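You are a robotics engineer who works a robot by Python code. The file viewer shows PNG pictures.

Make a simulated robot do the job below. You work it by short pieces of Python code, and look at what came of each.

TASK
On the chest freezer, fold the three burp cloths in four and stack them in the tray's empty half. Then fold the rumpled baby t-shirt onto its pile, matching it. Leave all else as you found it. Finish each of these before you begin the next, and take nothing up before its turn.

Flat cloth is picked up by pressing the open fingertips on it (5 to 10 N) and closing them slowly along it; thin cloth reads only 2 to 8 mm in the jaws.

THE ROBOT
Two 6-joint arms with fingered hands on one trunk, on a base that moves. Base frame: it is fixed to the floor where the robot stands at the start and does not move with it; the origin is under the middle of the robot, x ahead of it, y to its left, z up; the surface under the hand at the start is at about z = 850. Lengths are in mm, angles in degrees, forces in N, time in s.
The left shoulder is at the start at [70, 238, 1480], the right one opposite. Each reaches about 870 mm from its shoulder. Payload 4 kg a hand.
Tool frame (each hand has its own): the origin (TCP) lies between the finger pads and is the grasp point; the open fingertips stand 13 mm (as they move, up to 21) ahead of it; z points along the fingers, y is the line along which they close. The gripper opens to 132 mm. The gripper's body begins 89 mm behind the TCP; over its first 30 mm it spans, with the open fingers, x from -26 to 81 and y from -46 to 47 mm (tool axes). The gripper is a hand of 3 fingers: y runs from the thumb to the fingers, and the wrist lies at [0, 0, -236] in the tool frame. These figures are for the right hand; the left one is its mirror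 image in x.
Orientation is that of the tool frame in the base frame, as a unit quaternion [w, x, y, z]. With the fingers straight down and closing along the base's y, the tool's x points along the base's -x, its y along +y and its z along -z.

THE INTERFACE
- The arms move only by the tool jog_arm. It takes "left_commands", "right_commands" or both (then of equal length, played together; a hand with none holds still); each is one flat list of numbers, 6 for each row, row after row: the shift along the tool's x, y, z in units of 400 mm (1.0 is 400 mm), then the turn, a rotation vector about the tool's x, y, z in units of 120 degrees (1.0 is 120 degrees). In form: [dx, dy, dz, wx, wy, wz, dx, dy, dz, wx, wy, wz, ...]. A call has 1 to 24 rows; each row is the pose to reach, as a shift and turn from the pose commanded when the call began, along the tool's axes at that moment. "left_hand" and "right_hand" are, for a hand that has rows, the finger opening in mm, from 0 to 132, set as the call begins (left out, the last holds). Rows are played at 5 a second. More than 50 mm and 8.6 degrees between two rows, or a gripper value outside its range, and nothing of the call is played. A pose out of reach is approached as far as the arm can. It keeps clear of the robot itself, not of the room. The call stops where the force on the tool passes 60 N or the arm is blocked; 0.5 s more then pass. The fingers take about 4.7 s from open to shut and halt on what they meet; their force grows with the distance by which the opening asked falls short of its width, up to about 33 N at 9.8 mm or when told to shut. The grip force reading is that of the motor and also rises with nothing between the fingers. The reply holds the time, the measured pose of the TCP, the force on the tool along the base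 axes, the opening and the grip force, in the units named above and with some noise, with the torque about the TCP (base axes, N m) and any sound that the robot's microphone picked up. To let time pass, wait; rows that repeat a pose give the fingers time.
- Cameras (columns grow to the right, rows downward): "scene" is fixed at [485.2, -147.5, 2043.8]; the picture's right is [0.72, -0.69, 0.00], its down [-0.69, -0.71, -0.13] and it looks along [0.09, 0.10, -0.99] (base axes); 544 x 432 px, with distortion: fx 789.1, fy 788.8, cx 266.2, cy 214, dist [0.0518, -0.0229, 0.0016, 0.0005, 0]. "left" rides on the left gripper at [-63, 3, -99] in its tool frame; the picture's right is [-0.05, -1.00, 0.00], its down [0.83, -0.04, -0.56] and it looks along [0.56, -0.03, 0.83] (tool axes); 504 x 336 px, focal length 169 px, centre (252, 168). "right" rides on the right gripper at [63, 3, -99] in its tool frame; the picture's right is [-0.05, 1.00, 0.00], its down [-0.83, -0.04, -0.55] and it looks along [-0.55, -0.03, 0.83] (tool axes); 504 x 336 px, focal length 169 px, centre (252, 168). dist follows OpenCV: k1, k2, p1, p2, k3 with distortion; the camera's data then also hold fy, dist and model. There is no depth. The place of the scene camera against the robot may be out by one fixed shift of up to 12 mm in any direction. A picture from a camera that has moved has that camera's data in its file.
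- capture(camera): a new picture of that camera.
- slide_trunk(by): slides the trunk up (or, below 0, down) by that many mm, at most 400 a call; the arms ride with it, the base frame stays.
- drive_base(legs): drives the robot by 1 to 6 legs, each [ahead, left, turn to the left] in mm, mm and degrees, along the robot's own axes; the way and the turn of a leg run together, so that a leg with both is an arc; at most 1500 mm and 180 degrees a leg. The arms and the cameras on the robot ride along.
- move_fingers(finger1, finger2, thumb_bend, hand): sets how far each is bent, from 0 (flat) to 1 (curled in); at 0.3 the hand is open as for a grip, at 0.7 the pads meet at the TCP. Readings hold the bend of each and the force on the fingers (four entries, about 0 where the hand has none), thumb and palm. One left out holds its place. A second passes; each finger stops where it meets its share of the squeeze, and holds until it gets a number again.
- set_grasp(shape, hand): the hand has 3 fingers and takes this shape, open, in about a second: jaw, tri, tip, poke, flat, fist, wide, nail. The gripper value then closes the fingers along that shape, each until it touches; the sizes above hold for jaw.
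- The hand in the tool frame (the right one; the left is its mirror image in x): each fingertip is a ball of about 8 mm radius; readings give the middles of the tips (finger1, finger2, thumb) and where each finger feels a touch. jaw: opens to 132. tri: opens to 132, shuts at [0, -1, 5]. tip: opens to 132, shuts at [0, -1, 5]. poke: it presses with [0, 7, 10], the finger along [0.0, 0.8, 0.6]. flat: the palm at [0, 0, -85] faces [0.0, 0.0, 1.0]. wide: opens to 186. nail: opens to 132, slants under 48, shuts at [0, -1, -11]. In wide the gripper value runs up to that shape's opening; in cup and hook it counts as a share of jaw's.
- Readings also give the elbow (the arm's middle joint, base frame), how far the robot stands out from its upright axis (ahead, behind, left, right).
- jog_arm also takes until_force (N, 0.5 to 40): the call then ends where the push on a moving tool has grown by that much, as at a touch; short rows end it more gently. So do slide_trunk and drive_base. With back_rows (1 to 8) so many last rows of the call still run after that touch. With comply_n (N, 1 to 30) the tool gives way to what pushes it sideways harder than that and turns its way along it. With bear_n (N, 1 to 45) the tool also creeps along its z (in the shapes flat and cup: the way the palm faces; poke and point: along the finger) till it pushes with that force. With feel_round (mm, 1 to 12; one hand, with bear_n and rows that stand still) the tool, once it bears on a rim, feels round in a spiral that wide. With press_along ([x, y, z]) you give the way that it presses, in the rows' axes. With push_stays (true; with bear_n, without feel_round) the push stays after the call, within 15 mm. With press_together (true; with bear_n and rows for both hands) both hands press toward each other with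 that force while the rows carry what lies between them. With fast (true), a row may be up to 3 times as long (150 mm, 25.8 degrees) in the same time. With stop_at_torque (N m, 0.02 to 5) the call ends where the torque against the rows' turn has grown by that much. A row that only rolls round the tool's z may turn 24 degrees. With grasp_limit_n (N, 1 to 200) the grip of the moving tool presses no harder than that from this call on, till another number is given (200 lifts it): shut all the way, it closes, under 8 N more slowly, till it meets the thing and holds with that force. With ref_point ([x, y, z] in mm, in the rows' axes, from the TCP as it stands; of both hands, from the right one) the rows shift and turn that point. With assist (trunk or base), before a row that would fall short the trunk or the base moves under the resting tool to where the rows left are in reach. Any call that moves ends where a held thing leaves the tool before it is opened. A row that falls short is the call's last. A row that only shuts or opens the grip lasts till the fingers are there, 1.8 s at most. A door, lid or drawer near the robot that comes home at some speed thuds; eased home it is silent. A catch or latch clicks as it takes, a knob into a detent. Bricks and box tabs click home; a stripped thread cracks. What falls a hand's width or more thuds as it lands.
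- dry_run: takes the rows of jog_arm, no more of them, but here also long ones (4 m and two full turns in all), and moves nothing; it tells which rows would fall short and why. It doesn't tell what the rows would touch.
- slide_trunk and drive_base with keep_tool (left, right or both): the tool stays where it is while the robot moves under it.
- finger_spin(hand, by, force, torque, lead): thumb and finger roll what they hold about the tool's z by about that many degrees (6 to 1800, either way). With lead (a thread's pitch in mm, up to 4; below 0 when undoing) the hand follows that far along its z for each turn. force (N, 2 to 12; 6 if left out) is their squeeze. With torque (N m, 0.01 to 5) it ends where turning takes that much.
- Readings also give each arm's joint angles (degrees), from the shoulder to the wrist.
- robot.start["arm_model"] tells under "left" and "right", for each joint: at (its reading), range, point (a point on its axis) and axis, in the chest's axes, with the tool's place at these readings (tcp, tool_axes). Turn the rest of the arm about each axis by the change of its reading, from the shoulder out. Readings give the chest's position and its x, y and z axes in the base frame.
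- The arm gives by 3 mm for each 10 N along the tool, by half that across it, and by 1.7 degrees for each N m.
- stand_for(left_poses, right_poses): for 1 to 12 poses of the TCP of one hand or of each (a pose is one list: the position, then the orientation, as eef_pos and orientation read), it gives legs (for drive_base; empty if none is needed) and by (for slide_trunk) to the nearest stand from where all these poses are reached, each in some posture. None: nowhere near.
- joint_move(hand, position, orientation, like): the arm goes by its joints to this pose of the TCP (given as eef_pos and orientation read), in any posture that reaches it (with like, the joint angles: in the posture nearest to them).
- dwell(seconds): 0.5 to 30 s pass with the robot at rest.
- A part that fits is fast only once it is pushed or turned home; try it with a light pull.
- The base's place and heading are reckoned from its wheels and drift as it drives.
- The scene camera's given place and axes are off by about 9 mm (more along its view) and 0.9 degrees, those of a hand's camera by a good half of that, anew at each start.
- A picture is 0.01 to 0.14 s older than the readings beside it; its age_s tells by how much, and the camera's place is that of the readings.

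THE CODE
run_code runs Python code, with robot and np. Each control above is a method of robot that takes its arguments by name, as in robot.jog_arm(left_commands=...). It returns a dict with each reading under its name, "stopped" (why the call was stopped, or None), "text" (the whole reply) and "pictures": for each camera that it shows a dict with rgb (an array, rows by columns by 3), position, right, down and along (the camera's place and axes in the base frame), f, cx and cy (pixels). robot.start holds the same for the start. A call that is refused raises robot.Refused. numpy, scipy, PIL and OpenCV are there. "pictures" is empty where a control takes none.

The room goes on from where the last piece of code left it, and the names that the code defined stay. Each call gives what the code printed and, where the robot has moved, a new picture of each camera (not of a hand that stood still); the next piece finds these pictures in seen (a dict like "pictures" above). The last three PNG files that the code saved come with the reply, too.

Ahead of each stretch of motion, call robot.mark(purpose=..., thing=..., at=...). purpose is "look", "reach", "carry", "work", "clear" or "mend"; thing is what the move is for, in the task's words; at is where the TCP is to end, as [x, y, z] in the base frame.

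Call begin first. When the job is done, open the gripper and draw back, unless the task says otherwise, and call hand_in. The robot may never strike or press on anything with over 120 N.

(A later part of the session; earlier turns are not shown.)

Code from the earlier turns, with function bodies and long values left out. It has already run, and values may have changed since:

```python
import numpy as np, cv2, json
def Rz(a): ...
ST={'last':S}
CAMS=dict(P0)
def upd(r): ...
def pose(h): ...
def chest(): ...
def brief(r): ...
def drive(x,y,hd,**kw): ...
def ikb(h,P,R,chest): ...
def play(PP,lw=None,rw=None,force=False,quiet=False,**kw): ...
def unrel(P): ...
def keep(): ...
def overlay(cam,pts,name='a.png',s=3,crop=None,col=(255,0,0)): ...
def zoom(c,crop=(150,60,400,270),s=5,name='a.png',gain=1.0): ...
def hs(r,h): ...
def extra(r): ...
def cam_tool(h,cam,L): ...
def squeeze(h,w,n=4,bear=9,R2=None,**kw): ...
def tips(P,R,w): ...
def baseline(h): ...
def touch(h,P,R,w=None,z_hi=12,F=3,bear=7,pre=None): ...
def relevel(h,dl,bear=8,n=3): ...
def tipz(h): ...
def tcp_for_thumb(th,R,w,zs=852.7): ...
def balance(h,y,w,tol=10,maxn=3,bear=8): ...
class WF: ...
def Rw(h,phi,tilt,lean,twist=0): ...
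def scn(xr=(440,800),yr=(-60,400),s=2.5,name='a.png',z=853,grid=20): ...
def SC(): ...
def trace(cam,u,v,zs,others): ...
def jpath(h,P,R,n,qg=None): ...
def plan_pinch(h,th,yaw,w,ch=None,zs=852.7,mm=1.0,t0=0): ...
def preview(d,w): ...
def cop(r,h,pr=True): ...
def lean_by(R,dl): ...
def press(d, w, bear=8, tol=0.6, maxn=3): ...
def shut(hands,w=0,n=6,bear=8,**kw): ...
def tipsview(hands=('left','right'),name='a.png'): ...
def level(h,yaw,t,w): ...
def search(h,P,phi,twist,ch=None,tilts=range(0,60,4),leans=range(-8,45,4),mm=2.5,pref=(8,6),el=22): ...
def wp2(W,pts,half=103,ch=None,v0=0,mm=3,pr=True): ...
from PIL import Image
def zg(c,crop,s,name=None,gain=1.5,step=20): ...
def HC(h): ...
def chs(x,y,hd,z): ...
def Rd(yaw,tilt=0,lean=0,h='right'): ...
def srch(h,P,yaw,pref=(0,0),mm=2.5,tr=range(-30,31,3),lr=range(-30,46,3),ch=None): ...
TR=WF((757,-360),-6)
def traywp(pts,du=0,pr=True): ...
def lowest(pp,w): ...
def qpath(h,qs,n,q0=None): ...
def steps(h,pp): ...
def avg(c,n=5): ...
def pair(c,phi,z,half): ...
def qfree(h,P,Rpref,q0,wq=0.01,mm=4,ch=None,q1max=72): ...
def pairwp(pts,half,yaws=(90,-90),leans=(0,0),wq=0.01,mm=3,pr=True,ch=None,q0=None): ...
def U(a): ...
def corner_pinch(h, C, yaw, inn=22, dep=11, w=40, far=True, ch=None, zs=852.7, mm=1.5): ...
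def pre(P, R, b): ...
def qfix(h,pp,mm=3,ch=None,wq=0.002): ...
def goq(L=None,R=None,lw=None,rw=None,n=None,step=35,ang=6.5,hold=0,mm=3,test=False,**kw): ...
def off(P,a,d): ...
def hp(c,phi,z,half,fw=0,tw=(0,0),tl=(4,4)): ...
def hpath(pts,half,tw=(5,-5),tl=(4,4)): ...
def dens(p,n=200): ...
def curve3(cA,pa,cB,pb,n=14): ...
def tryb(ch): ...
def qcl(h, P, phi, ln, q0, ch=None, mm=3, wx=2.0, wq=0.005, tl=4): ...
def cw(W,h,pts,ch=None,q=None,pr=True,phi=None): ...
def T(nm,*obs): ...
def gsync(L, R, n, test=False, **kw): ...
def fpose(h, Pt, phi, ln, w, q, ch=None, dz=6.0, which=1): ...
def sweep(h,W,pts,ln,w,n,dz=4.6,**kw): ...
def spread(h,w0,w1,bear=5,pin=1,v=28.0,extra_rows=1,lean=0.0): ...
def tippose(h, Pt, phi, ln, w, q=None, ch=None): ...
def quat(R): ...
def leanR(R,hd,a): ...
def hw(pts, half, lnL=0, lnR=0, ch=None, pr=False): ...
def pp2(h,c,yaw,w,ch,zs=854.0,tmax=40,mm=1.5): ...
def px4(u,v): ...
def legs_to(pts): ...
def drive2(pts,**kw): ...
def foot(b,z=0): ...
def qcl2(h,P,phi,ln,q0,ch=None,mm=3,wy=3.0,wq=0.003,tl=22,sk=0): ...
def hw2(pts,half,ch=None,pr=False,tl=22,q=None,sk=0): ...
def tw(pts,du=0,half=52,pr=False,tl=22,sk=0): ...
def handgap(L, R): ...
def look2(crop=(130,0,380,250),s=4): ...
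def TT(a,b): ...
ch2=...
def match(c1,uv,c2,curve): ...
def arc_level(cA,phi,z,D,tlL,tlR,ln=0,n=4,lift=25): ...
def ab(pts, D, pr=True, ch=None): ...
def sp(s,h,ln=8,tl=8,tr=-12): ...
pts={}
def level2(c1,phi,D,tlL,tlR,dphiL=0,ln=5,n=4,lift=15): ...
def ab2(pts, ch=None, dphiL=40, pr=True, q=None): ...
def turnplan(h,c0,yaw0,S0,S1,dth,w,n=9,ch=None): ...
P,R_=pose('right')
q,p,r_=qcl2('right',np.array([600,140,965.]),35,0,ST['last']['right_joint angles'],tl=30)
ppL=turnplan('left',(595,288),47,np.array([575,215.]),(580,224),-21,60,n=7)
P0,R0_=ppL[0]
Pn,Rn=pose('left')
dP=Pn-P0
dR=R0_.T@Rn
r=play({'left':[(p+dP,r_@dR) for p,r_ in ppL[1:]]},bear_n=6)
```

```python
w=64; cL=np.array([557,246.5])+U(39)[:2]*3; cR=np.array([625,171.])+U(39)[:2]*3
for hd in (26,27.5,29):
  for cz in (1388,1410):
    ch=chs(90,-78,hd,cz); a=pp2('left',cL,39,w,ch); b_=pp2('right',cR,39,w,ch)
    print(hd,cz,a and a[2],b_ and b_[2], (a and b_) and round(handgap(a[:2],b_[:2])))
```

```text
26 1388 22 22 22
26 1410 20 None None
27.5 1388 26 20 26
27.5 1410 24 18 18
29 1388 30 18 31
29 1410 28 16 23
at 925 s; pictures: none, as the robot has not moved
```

```python
P,R_=pose('left')
robot.mark(purpose='reach',thing='blue burp cloth',at=[627,173,868])
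goq(L=[(P+[-12,-10,45],R_)],lw=64,n=3)
drive(90,-78,26.7)
ch=chest(); PL,RL,tL=pp2('left',cL,39,w,ch); PR,RR,tR=pp2('right',cR,39,w,ch); print(tL,tR)
goq(L=[(PL+[0,0,20],RL)],R=[(PR+[0,0,20],RR)],lw=64,rw=64)
preview({'left':(PL,RL),'right':(PR,RR)},w)
```

```text
NOTE ["left joints allow a turn about the tool's z of: [170.0, -160.0]"]
t 925.8 stopped None
  left [610.5, 275.9, 910.0] F [-0.1, 0.1, 0.4] w 64.0 gf 0.0 q [37.3, -6.7, 0.0, 55.6, 8.1, -88.2, 6.3]
  right [622.0, 88.4, 962.8] F [0.1, 0.8, -0.5] w 63.5 gf 0.2 q [29.7, -8.2, 0.0, 72.9, 23.7, -102.6, 3.6]
t 927.1 stopped None
  left [592.4, 308.1, 910.6] F [0.4, 0.3, 0.6] w 64.0 gf 0.1 q [37.5, -6.7, 0.0, 55.5, 8.1, -88.2, 6.3]
  right [614.5, 121.3, 962.6] F [0.5, 1.2, -0.4] w 63.5 gf 0.1 q [29.7, -8.2, 0.0, 72.9, 23.7, -102.6, 3.6]
[88.4, -79.9, 26.8] [94.4, -77.3, 1388.5]
22 20
left dev max 2 end 2 (np.float64(29.0), np.float64(5.0))
right dev max 2 end 2 (np.float64(36.6), np.float64(4.1))
NOTE ["left joints allow a turn about the tool's z of: [180.0, -150.0]", "right joints allow a turn about the tool's z of: [170.0, -160.0]"]
t 928.2 stopped None
  left [557.5, 248.9, 889.3] F [0.5, 0.6, 0.1] w 64.0 gf 0.1 q [23.0, -8.2, 0.0, 72.1, 14.7, -88.0, 14.4]
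  right [627.9, 172.3, 889.0] F [0.1, 0.7, -0.4] w 63.5 gf 0.1 q [43.1, -13.5, 0.0, 38.5, 11.5, -83.2, -5.0]
at 928 s; pictures: scene, right, left, a.png
```

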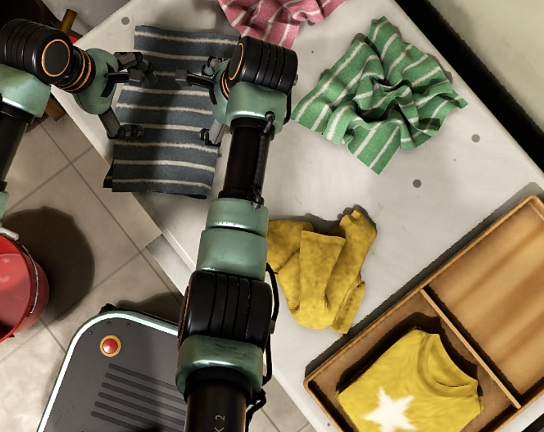

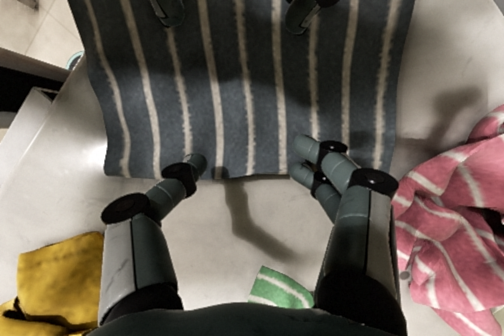

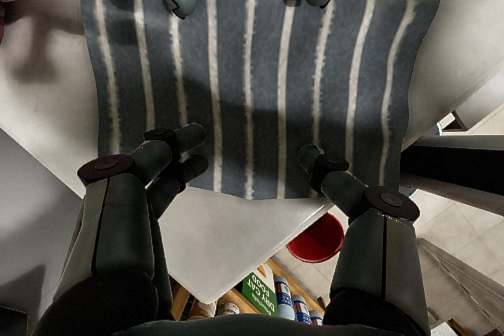

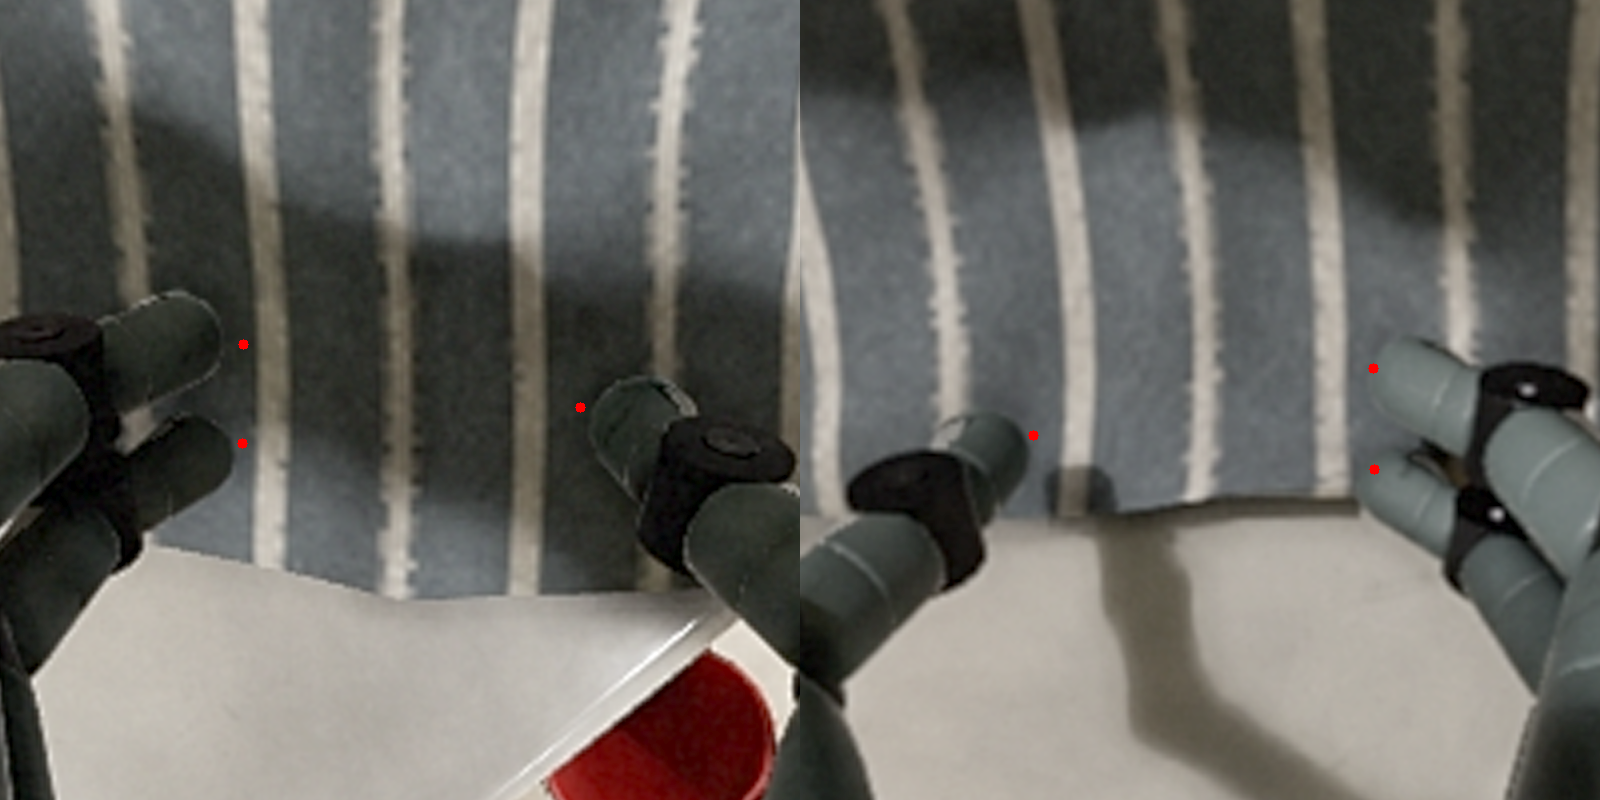

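```python
cL2=cL+U(39)[:2]*7+U(129)[:2]*1; cR2=cR+U(39)[:2]*4+U(129)[:2]*6
def pose_t(h,c,yaw,t,w,zs=854.0):
    R=level(h,yaw,t,w); return tcp_for_thumb(np.array(c[:2])-U(yaw)[:2]*(w/2+8.5),R,w,zs),R
PL,RL=pose_t('left',cL2,39,24,w); PR,RR=pose_t('right',cR2,39,24,w)
print(handgap((PL,RL),(PR,RR)),ikb('left',PL,RL,chest()),ikb('right',PR,RR,chest()))
robot.mark(purpose='work',thing='blue burp cloth: pinch its middle',at=[float(x) for x in PR])
ys=press({'left':(PL,RL),'right':(PR,RR)},w,bear=9)
r=shut(['left','right'],20,8,bear=9,grasp_limit_n=15)
r=shut(['left','right'],0,5,bear=9,grasp_limit_n=15)
look2()
```

```text
24.403926480356546 (3.5916368165560915, array([ 23.7004361 ,  -7.44448529,   0.        ,  66.69689777,
        15.77170805, -81.87313059,  13.01258386])) (4.446148014480588, array([ 45.20560482, -12.25936529,   0.        ,  29.77681579,
        16.07488575, -75.27273182,  -8.10356694]))
   left cop 34.3 Fz -8.3 z 867.3 lean 3.5 w 63.5 ff [0.1, 1.5, 0.1, 0.0, 2.1, 0.1]
   right cop -0.4 Fz -11.9 z 868.2 lean 3.4 w 63.5 ff [0.1, 0.5, 0.0, 0.1, 4.1, 0.0]
   left cop -6.3 Fz -7.8 z 867.6 lean 3.5 w 65.0 ff [0.0, 0.0, 0.0, 0.0, 5.8, 0.0]
   right cop 18.5 Fz -9.4 z 867.8 lean 3.7 w 63.8 ff [0.0, 0.9, 0.0, 0.1, 1.7, 0.0]
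[] 934.0
left [567.9, 252.5, 867.0] F [0.9, 0.7, 10.5] w 15.6 gf 0.6 ff [0.0, 0.6, 0.1, 0.0, 0.1, 0.0] tips [[-12.4, 11.5, 4.9], [11.7, 19.6, 3.9], [-0.2, -13.9, 2.9]] touch [None, [15.8, 18.5, 12.9], None]
right [628.1, 183.2, 866.8] F [0.6, 0.5, 10.9] w 13.9 gf 0.8 ff [0.1, 1.1, 0.0, 0.0, 0.1, 0.0] tips [[12.0, 12.3, 5.0], [-11.8, 17.1, 1.8], [-0.1, -12.8, 3.9]] touch [None, [-16.1, 14.9, 12.3], None]
[] 935.5
left [568.5, 252.5, 867.4] F [1.7, 1.1, 10.3] w 13.1 gf 15.1 ff [0.1, 0.0, 0.0, 0.0, 0.1, 0.2] tips [[-11.9, 10.4, 3.8], [12.5, 17.7, 3.3], [-0.2, -7.4, 1.3]] touch None
right [629.1, 184.5, 866.7] F [1.1, 2.3, 10.7] w 9.9 gf 15.1 ff [0.0, 1.2, 0.0, 0.0, 0.1, 0.0] tips [[11.3, 8.7, 4.8], [-12.3, 12.9, 1.5], [-0.4, -7.9, 2.0]] touch [None, [-15.9, 10.7, 11.5], None]
at 936 s; pictures: scene, right, left, a.png
```

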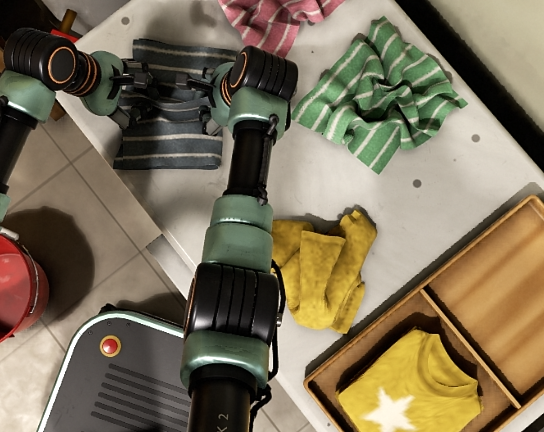

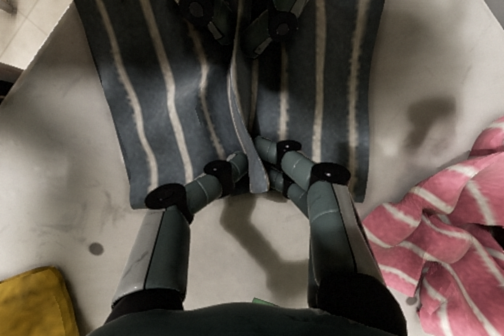

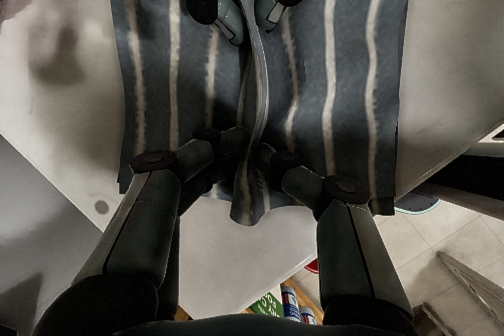

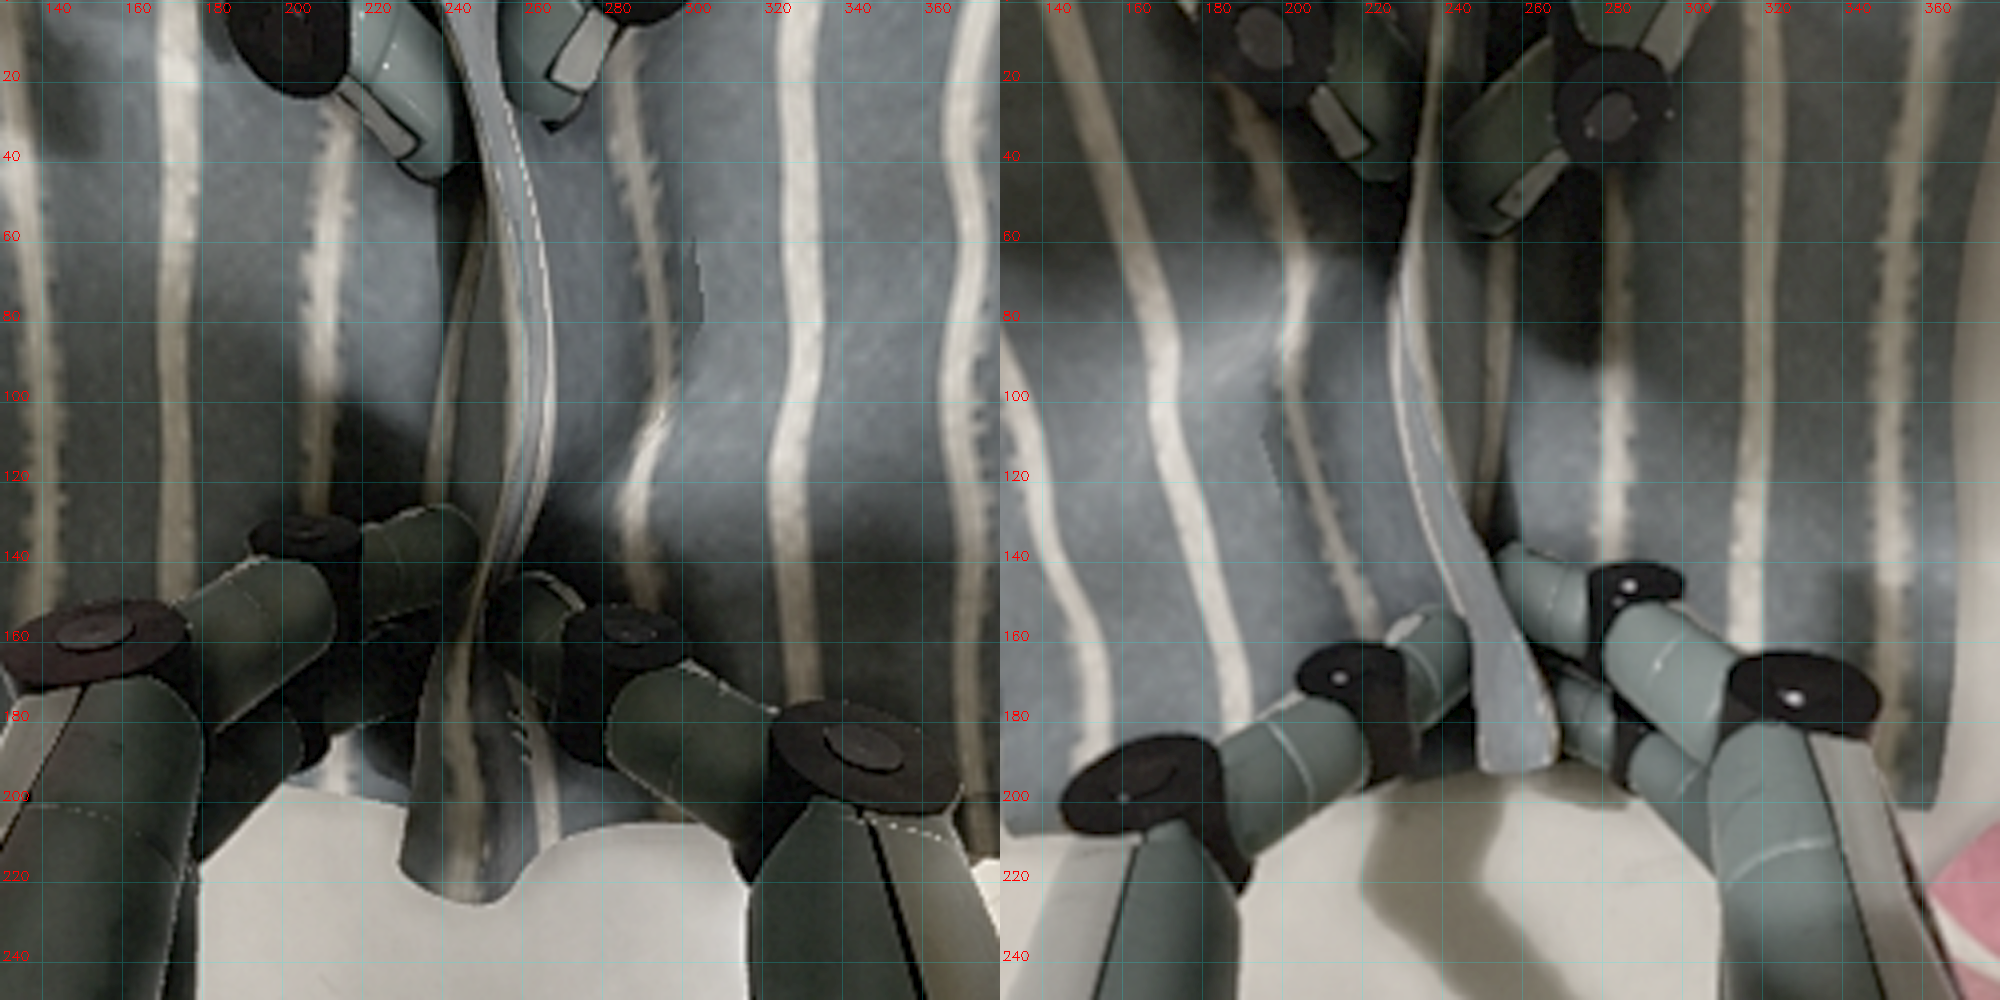

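```python
c0=(pose('left')[0]+pose('right')[0])/2; d=pose('left')[0]-pose('right')[0]; ph=np.degrees(np.arctan2(-d[0],d[1])); print(c0,np.linalg.norm(d),ph)
L,R=hw2([(c0,ph-1,915,3),(c0+[-5,-5,0],34,1010,3)],46.3,pr=True,tl=23); print([round(handgap(a,b)) for a,b in zip(L,R)])
robot.mark(purpose='work',thing='blue burp cloth: second fold',at=[float(x) for x in R[-1][0]])
r=gsync(L,R,8)
avg('scene',3); look2(); zg(CAMS['scene'],(80,20,260,170),6,'b.png',1.6)
```

```text
[598.8  218.5  867.05] 91.08704627991843 41.70667395341382
l [569. 254. 915.] 0.0 [25, -8, 0, 72, 14, -89, 17] z [ 0.03 -0.4  -0.92] y [ 1.   -0.    0.04]
r [629. 183. 915.] 0.0 [44, -14, 0, 39, 14, -85, -6] z [ 0.04  0.4  -0.92] y [1.   0.   0.04]
l [ 568.  252. 1010.] 0.0 [30, -10, 0, 83, 14, -105, 16] z [ 0.05 -0.39 -0.92] y [1.   0.   0.05]
r [ 620.  175. 1010.] 0.1 [43, -13, 0, 58, 20, -103, 7] z [-0.05  0.48 -0.88] y [ 1.    0.   -0.06]
[15, 25]
dist [91, 92, 93, 93, 93, 93, 93, 93] (np.float64(22.0), np.float64(1.6)) (np.float64(22.2), np.float64(2.4)) low 862 862
NOTE ["left joints allow a turn about the tool's z of: [180.0, -150.0]", "right joints allow a turn about the tool's z of: [160.0, -180.0]"]
t 937.6 stopped None
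  left [566.8, 251.3, 1004.3] F [1.2, -1.0, 0.2] w 5.5 gf 6.6 q [28.7, -9.9, 0.0, 84.5, 13.8, -105.6, 15.6]
  right [617.0, 173.4, 1004.7] F [-0.4, 2.8, -1.0] w 8.6 gf 15.2 q [41.2, -13.5, 0.0, 60.8, 19.1, -104.6, 7.6]
at 939 s; pictures: scene, right, left, a.png, b.png
```

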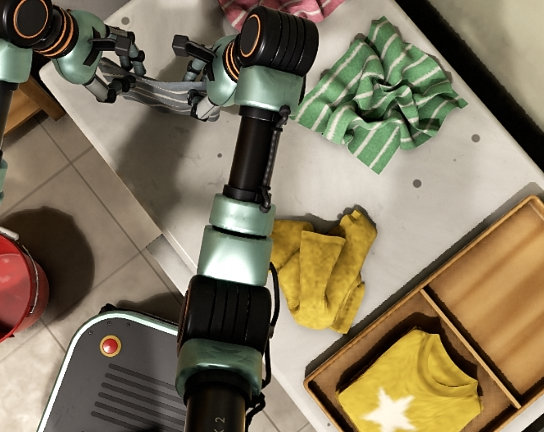

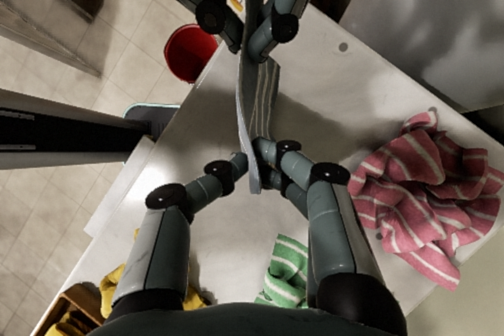

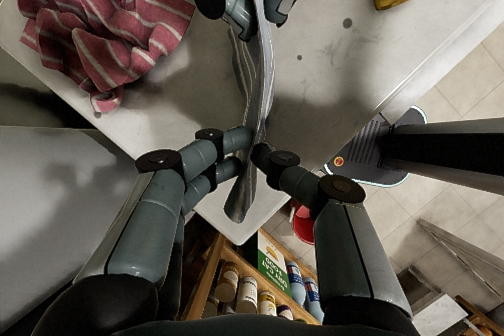

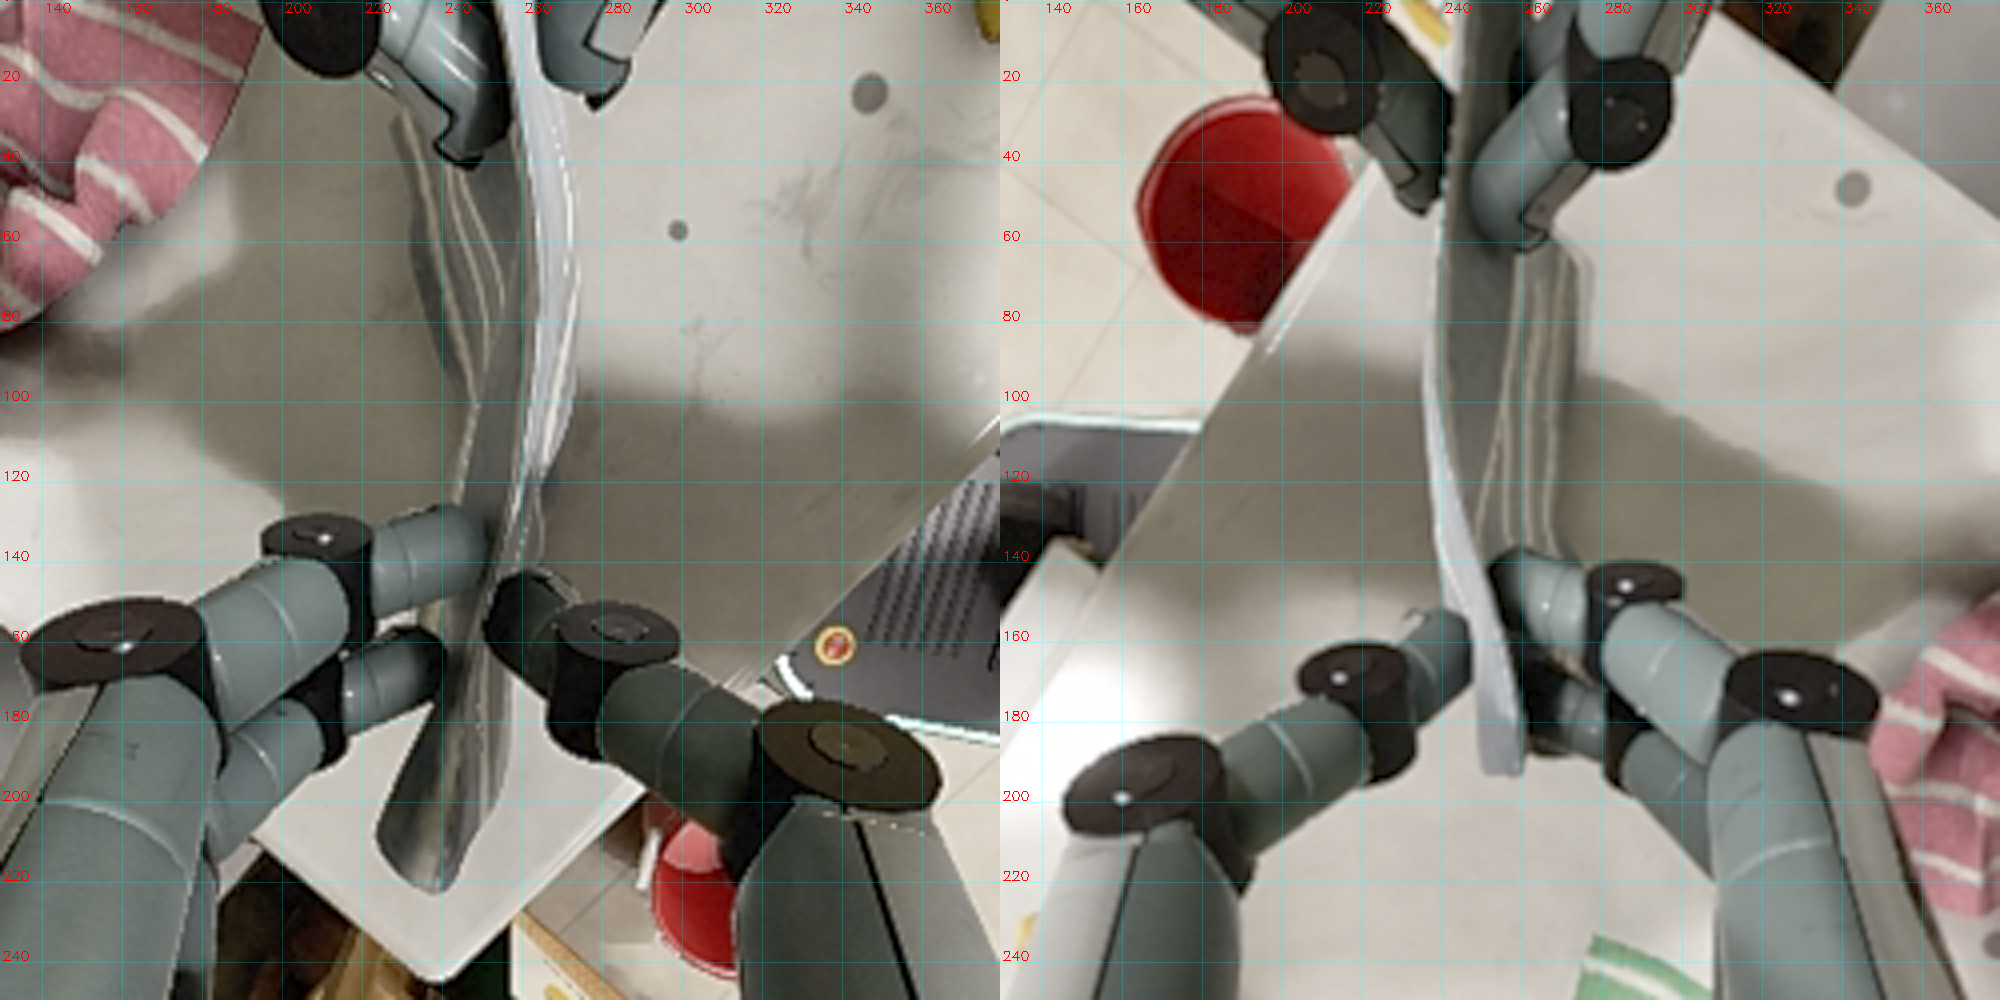

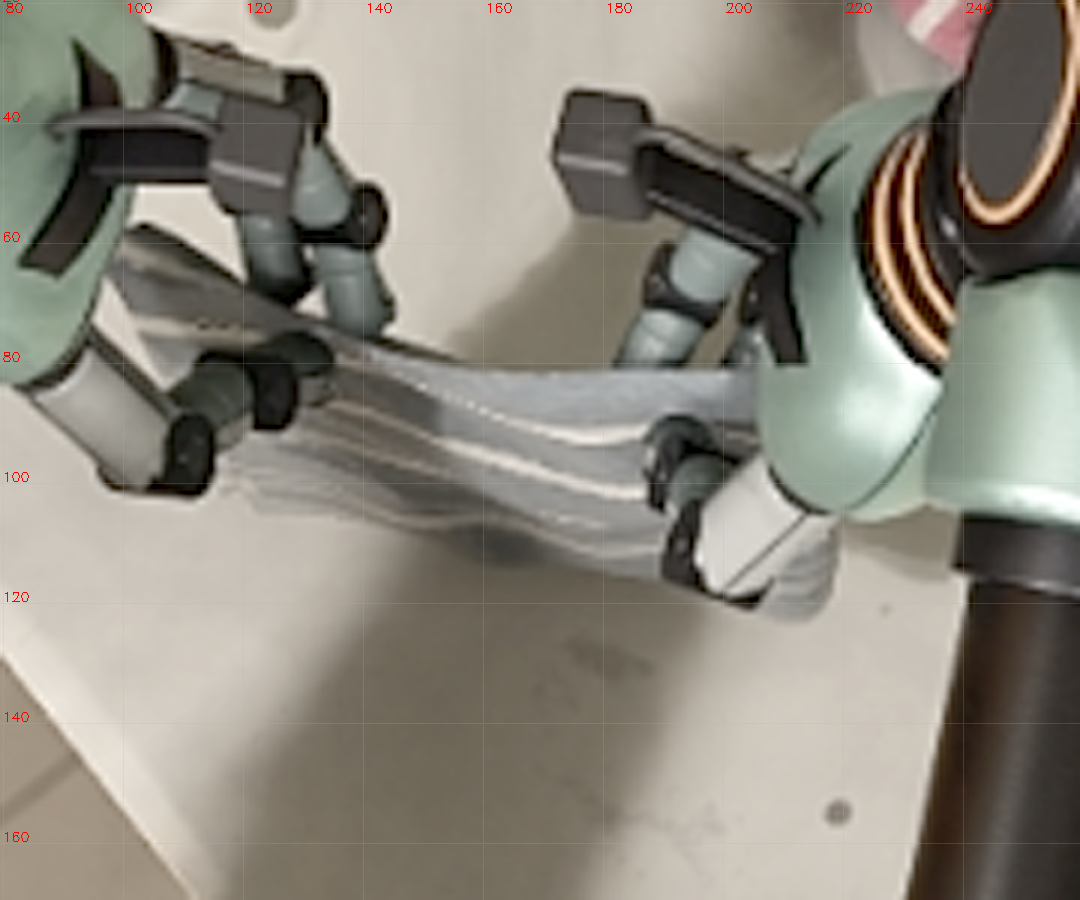

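```python
r=upd(robot.dwell(seconds=0.5)); brief(r); hs(r,'left'); hs(r,'right')
avg('left',6);avg('right',6);avg('scene',6)
Image.fromarray(np.hstack([zg(CAMS['left'],(210,90,300,230),7,None,2.0,10),zg(CAMS['right'],(215,0,305,140),7,None,2.0,10)])).save('a.png')
zg(CAMS['scene'],(90,50,230,130),11,'b.png',1.5,10)
```

```text
t 939.6 stopped None
  left [567.0, 251.4, 1003.9] F [1.0, -1.2, 0.5] w 5.7 gf 6.8 q [28.7, -9.9, 0.0, 84.4, 13.8, -105.6, 15.7]
  right [617.2, 173.6, 1004.1] F [-0.4, 2.5, -1.0] w 8.6 gf 15.0 q [41.2, -13.5, 0.0, 60.6, 19.1, -104.5, 7.5]
left [567.0, 251.4, 1003.9] F [1.0, -1.2, 0.5] w 5.7 gf 6.8 ff [0.0, 0.0, 0.0, 0.0, 0.1, 0.1] tips [[-11.3, 8.5, 5.2], [12.1, 14.0, 4.4], [-0.4, -7.4, 2.3]] touch None
right [617.2, 173.6, 1004.1] F [-0.4, 2.5, -1.0] w 8.6 gf 15.0 ff [0.0, 0.0, 0.0, 0.0, 0.0, 0.0] tips [[11.3, 8.7, 4.8], [-12.6, 11.9, 2.7], [-0.4, -7.9, 2.0]] touch None
at 940 s; pictures: scene, a.png, b.png
```

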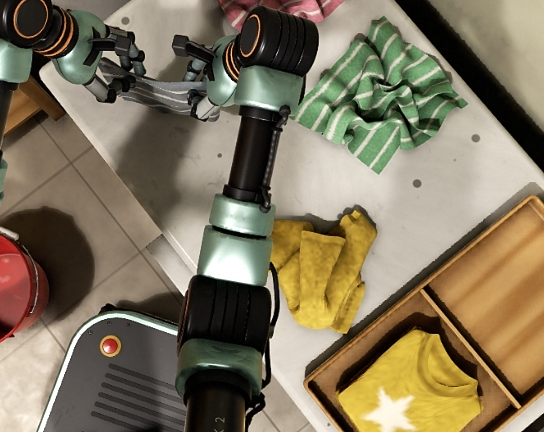

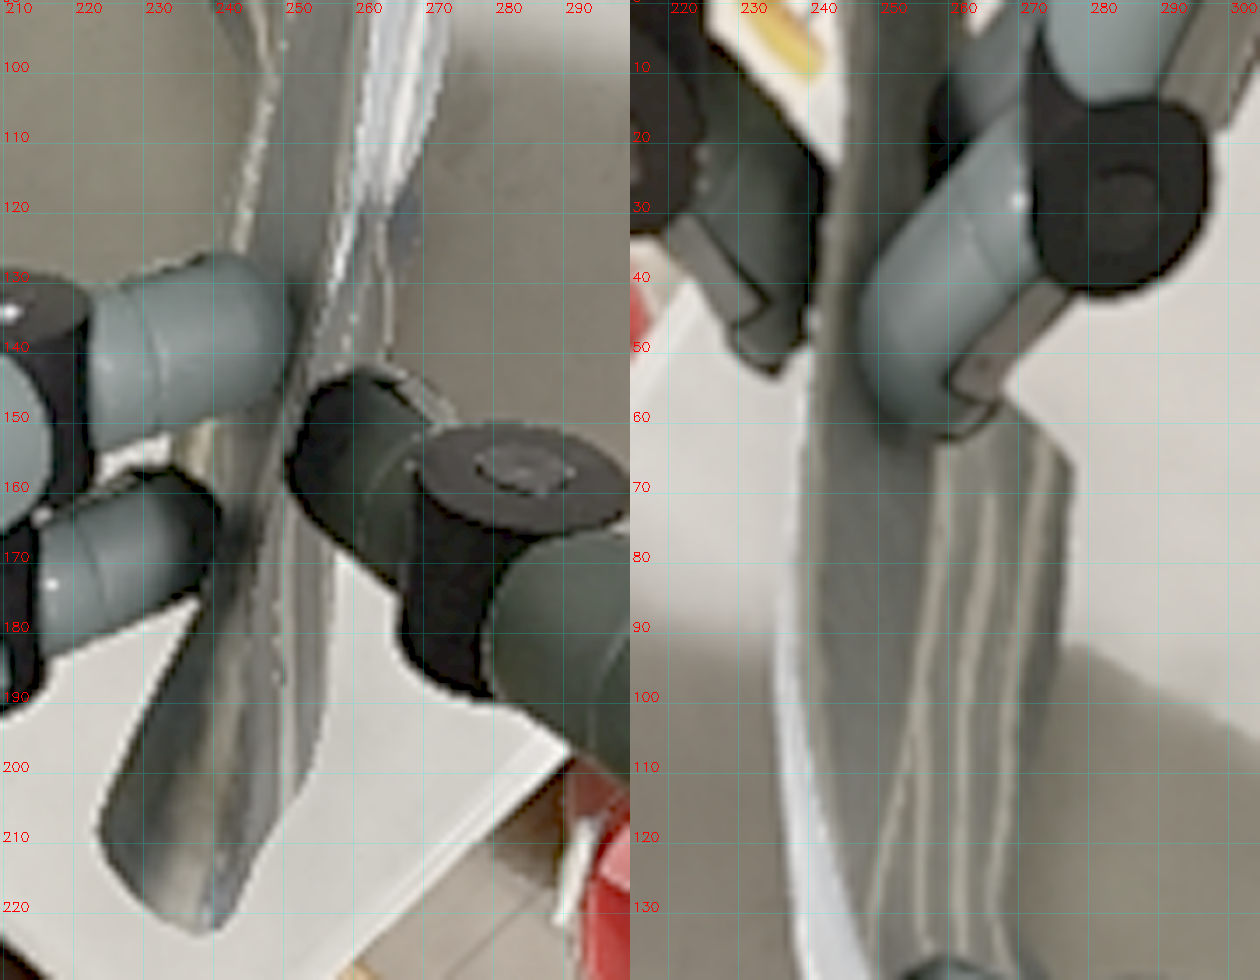

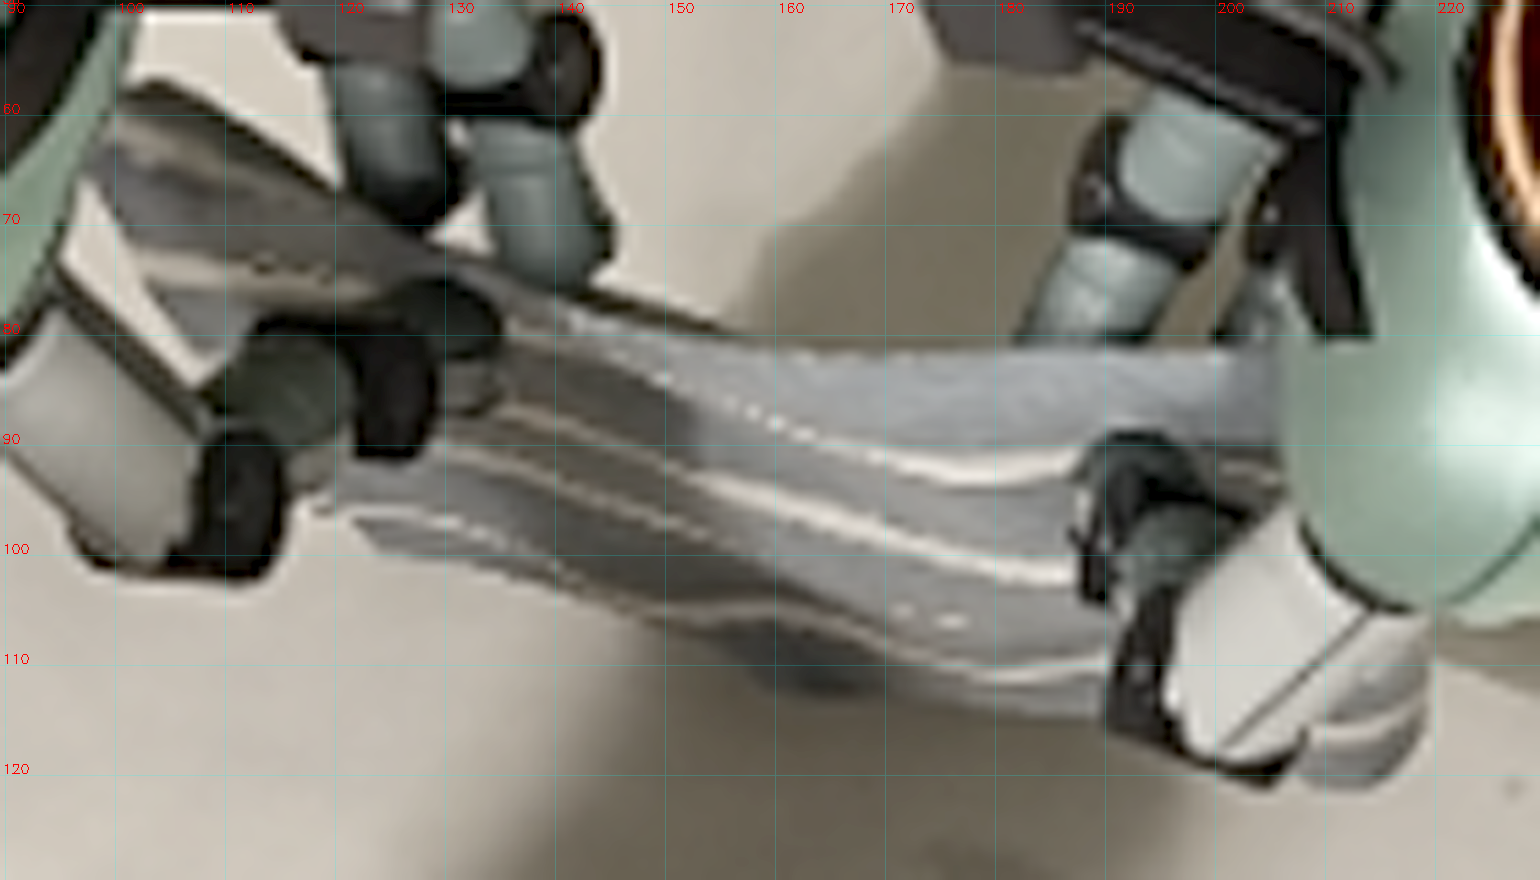

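```python
import inspect
look2((100,0,420,300),3)
avg('scene',3)
Image.fromarray(CAMS['scene']['rgb']).resize((1088,864),Image.LANCZOS).save('b.png')
```

```text
at 940 s; pictures: a.png, b.png
```

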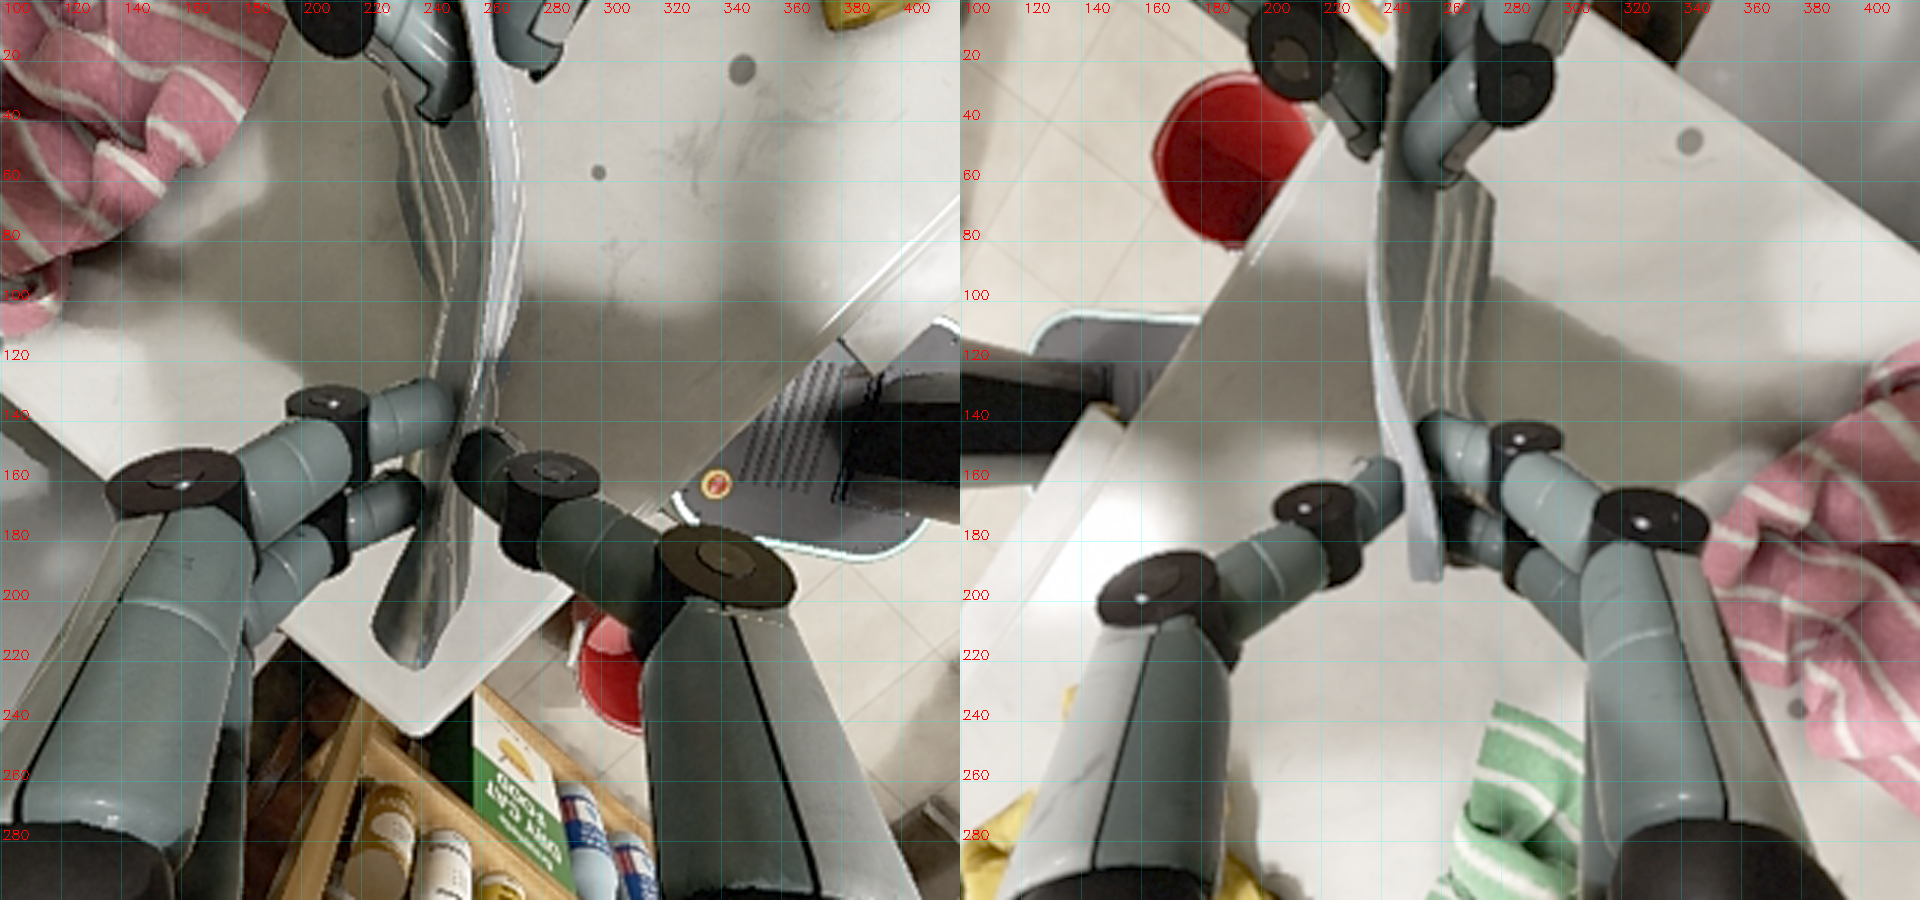

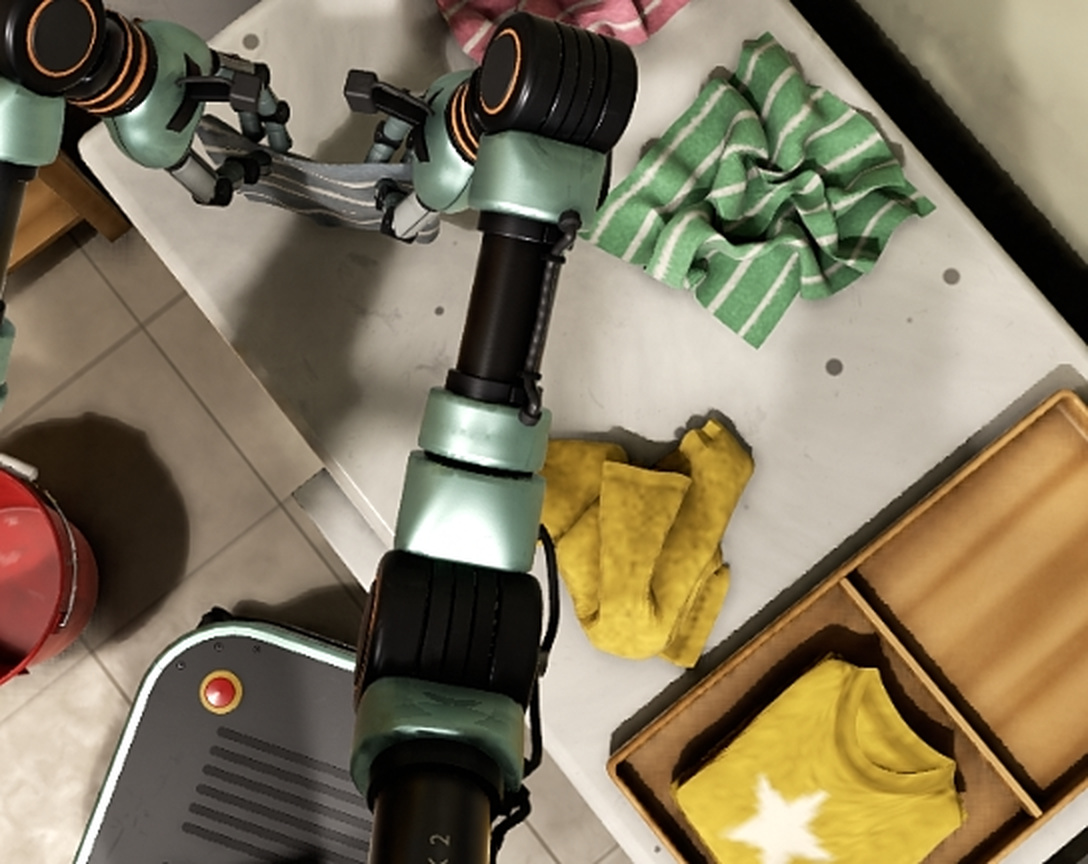

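```python
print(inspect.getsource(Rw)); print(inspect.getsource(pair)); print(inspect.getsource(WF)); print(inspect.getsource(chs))
ch2=chs(30,-278,-6,1365)
q={h:np.array(ST['last'][h+'_joint angles']) for h in('left','right')}
pts=[(TR.p(v,0,0),TR.phi,z,ln) for v,z,ln in [(-70,1040,10),(0,1020,20),(75,975,32),(40,945,28),(0,910,28),(-50,880,28)]]
L,R=hw2(pts,46.3,ch2,True,tl=22,q=q)
for l,r in zip(L,R): print(handgap(l,r))
```

```text
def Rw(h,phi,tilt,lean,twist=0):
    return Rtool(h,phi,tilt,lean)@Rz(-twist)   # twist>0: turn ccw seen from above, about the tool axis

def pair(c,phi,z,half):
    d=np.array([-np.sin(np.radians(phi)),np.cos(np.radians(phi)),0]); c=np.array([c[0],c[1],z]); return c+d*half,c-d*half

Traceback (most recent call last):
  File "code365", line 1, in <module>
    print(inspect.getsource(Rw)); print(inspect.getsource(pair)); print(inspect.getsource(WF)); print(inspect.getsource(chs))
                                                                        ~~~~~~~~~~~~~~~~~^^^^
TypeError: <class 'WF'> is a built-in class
at 940 s; pictures: none, as the robot has not moved
```

```python
ch2=chs(30,-278,-6,1365)
q={h:np.array(ST['last'][h+'_joint angles']) for h in('left','right')}
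pts=[(TR.p(v,0,0),TR.phi,z,ln) for v,z,ln in [(-70,1040,10),(0,1020,20),(75,975,32),(40,945,28),(0,910,28),(-50,880,28)]]
L,R=hw2(pts,46.3,ch2,True,tl=22,q=q)
for l,r in zip(L,R): print(handgap(l,r))
for h in('left','right'):
    P,R_=pose(h); print(h,(Rz(-33)@R_[:,2]).round(2),(Rz(-33)@R_[:,1]).round(2))
print(handgap(pose('left'),pose('right')))
```

```text
l [ 692. -307. 1040.] 0.0 [46, -13, 0, 64, 12, -98, 9] z [ 0.16 -0.37 -0.91] y [0.98 0.   0.18]
r [ 683. -399. 1040.] 0.0 [46, -12, 0, 64, 13, -98, 9] z [ 0.16  0.37 -0.91] y [0.98 0.   0.17]
l [ 762. -314. 1020.] 0.0 [54, -11, 0, 45, 13, -77, 3] z [ 0.32 -0.37 -0.87] y [0.94 0.   0.34]
r [ 752. -406. 1020.] 0.0 [53, -10, 0, 46, 14, -78, 3] z [ 0.32  0.37 -0.87] y [ 0.94 -0.    0.34]
l [ 836. -322.  975.] 0.2 [54, -11, 0, 28, 12, -36, -8] z [ 0.68 -0.32 -0.66] y [0.7  0.   0.72]
r [ 827. -414.  975.] 0.2 [54, -10, 0, 28, 14, -38, -9] z [ 0.66  0.32 -0.68] y [ 0.72 -0.    0.7 ]
l [ 802. -318.  945.] 0.1 [53, -11, 0, 28, 15, -47, -7] z [ 0.53 -0.35 -0.77] y [0.82 0.   0.57]
r [ 792. -410.  945.] 0.1 [53, -10, 0, 28, 16, -48, -7] z [ 0.52  0.35 -0.78] y [ 0.83 -0.    0.55]
l [ 762. -314.  910.] 0.0 [47, -10, 0, 35, 15, -54, -5] z [ 0.43 -0.37 -0.82] y [ 0.88 -0.    0.47]
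r [ 752. -406.  910.] 0.0 [46, -9, 0, 36, 16, -55, -6] z [ 0.43  0.37 -0.82] y [0.88 0.   0.47]
l [ 712. -309.  880.] 0.0 [34, -11, 0, 52, 15, -60, -6] z [ 0.41 -0.4  -0.82] y [ 0.89 -0.    0.45]
r [ 702. -401.  880.] 0.0 [33, -10, 0, 54, 14, -60, -6] z [ 0.43  0.38 -0.82] y [0.89 0.   0.47]
9.158236630031443
8.95176183980017
3.7752394198696346
4.369410253488425
9.153567009306029
13.41971746874308
left [ 0.05 -0.39 -0.92] [1.   0.02 0.05]
right [-0.07  0.48 -0.88] [ 1.    0.02 -0.07]
24.279399970153918
at 940 s; pictures: none, as the robot has not moved
```

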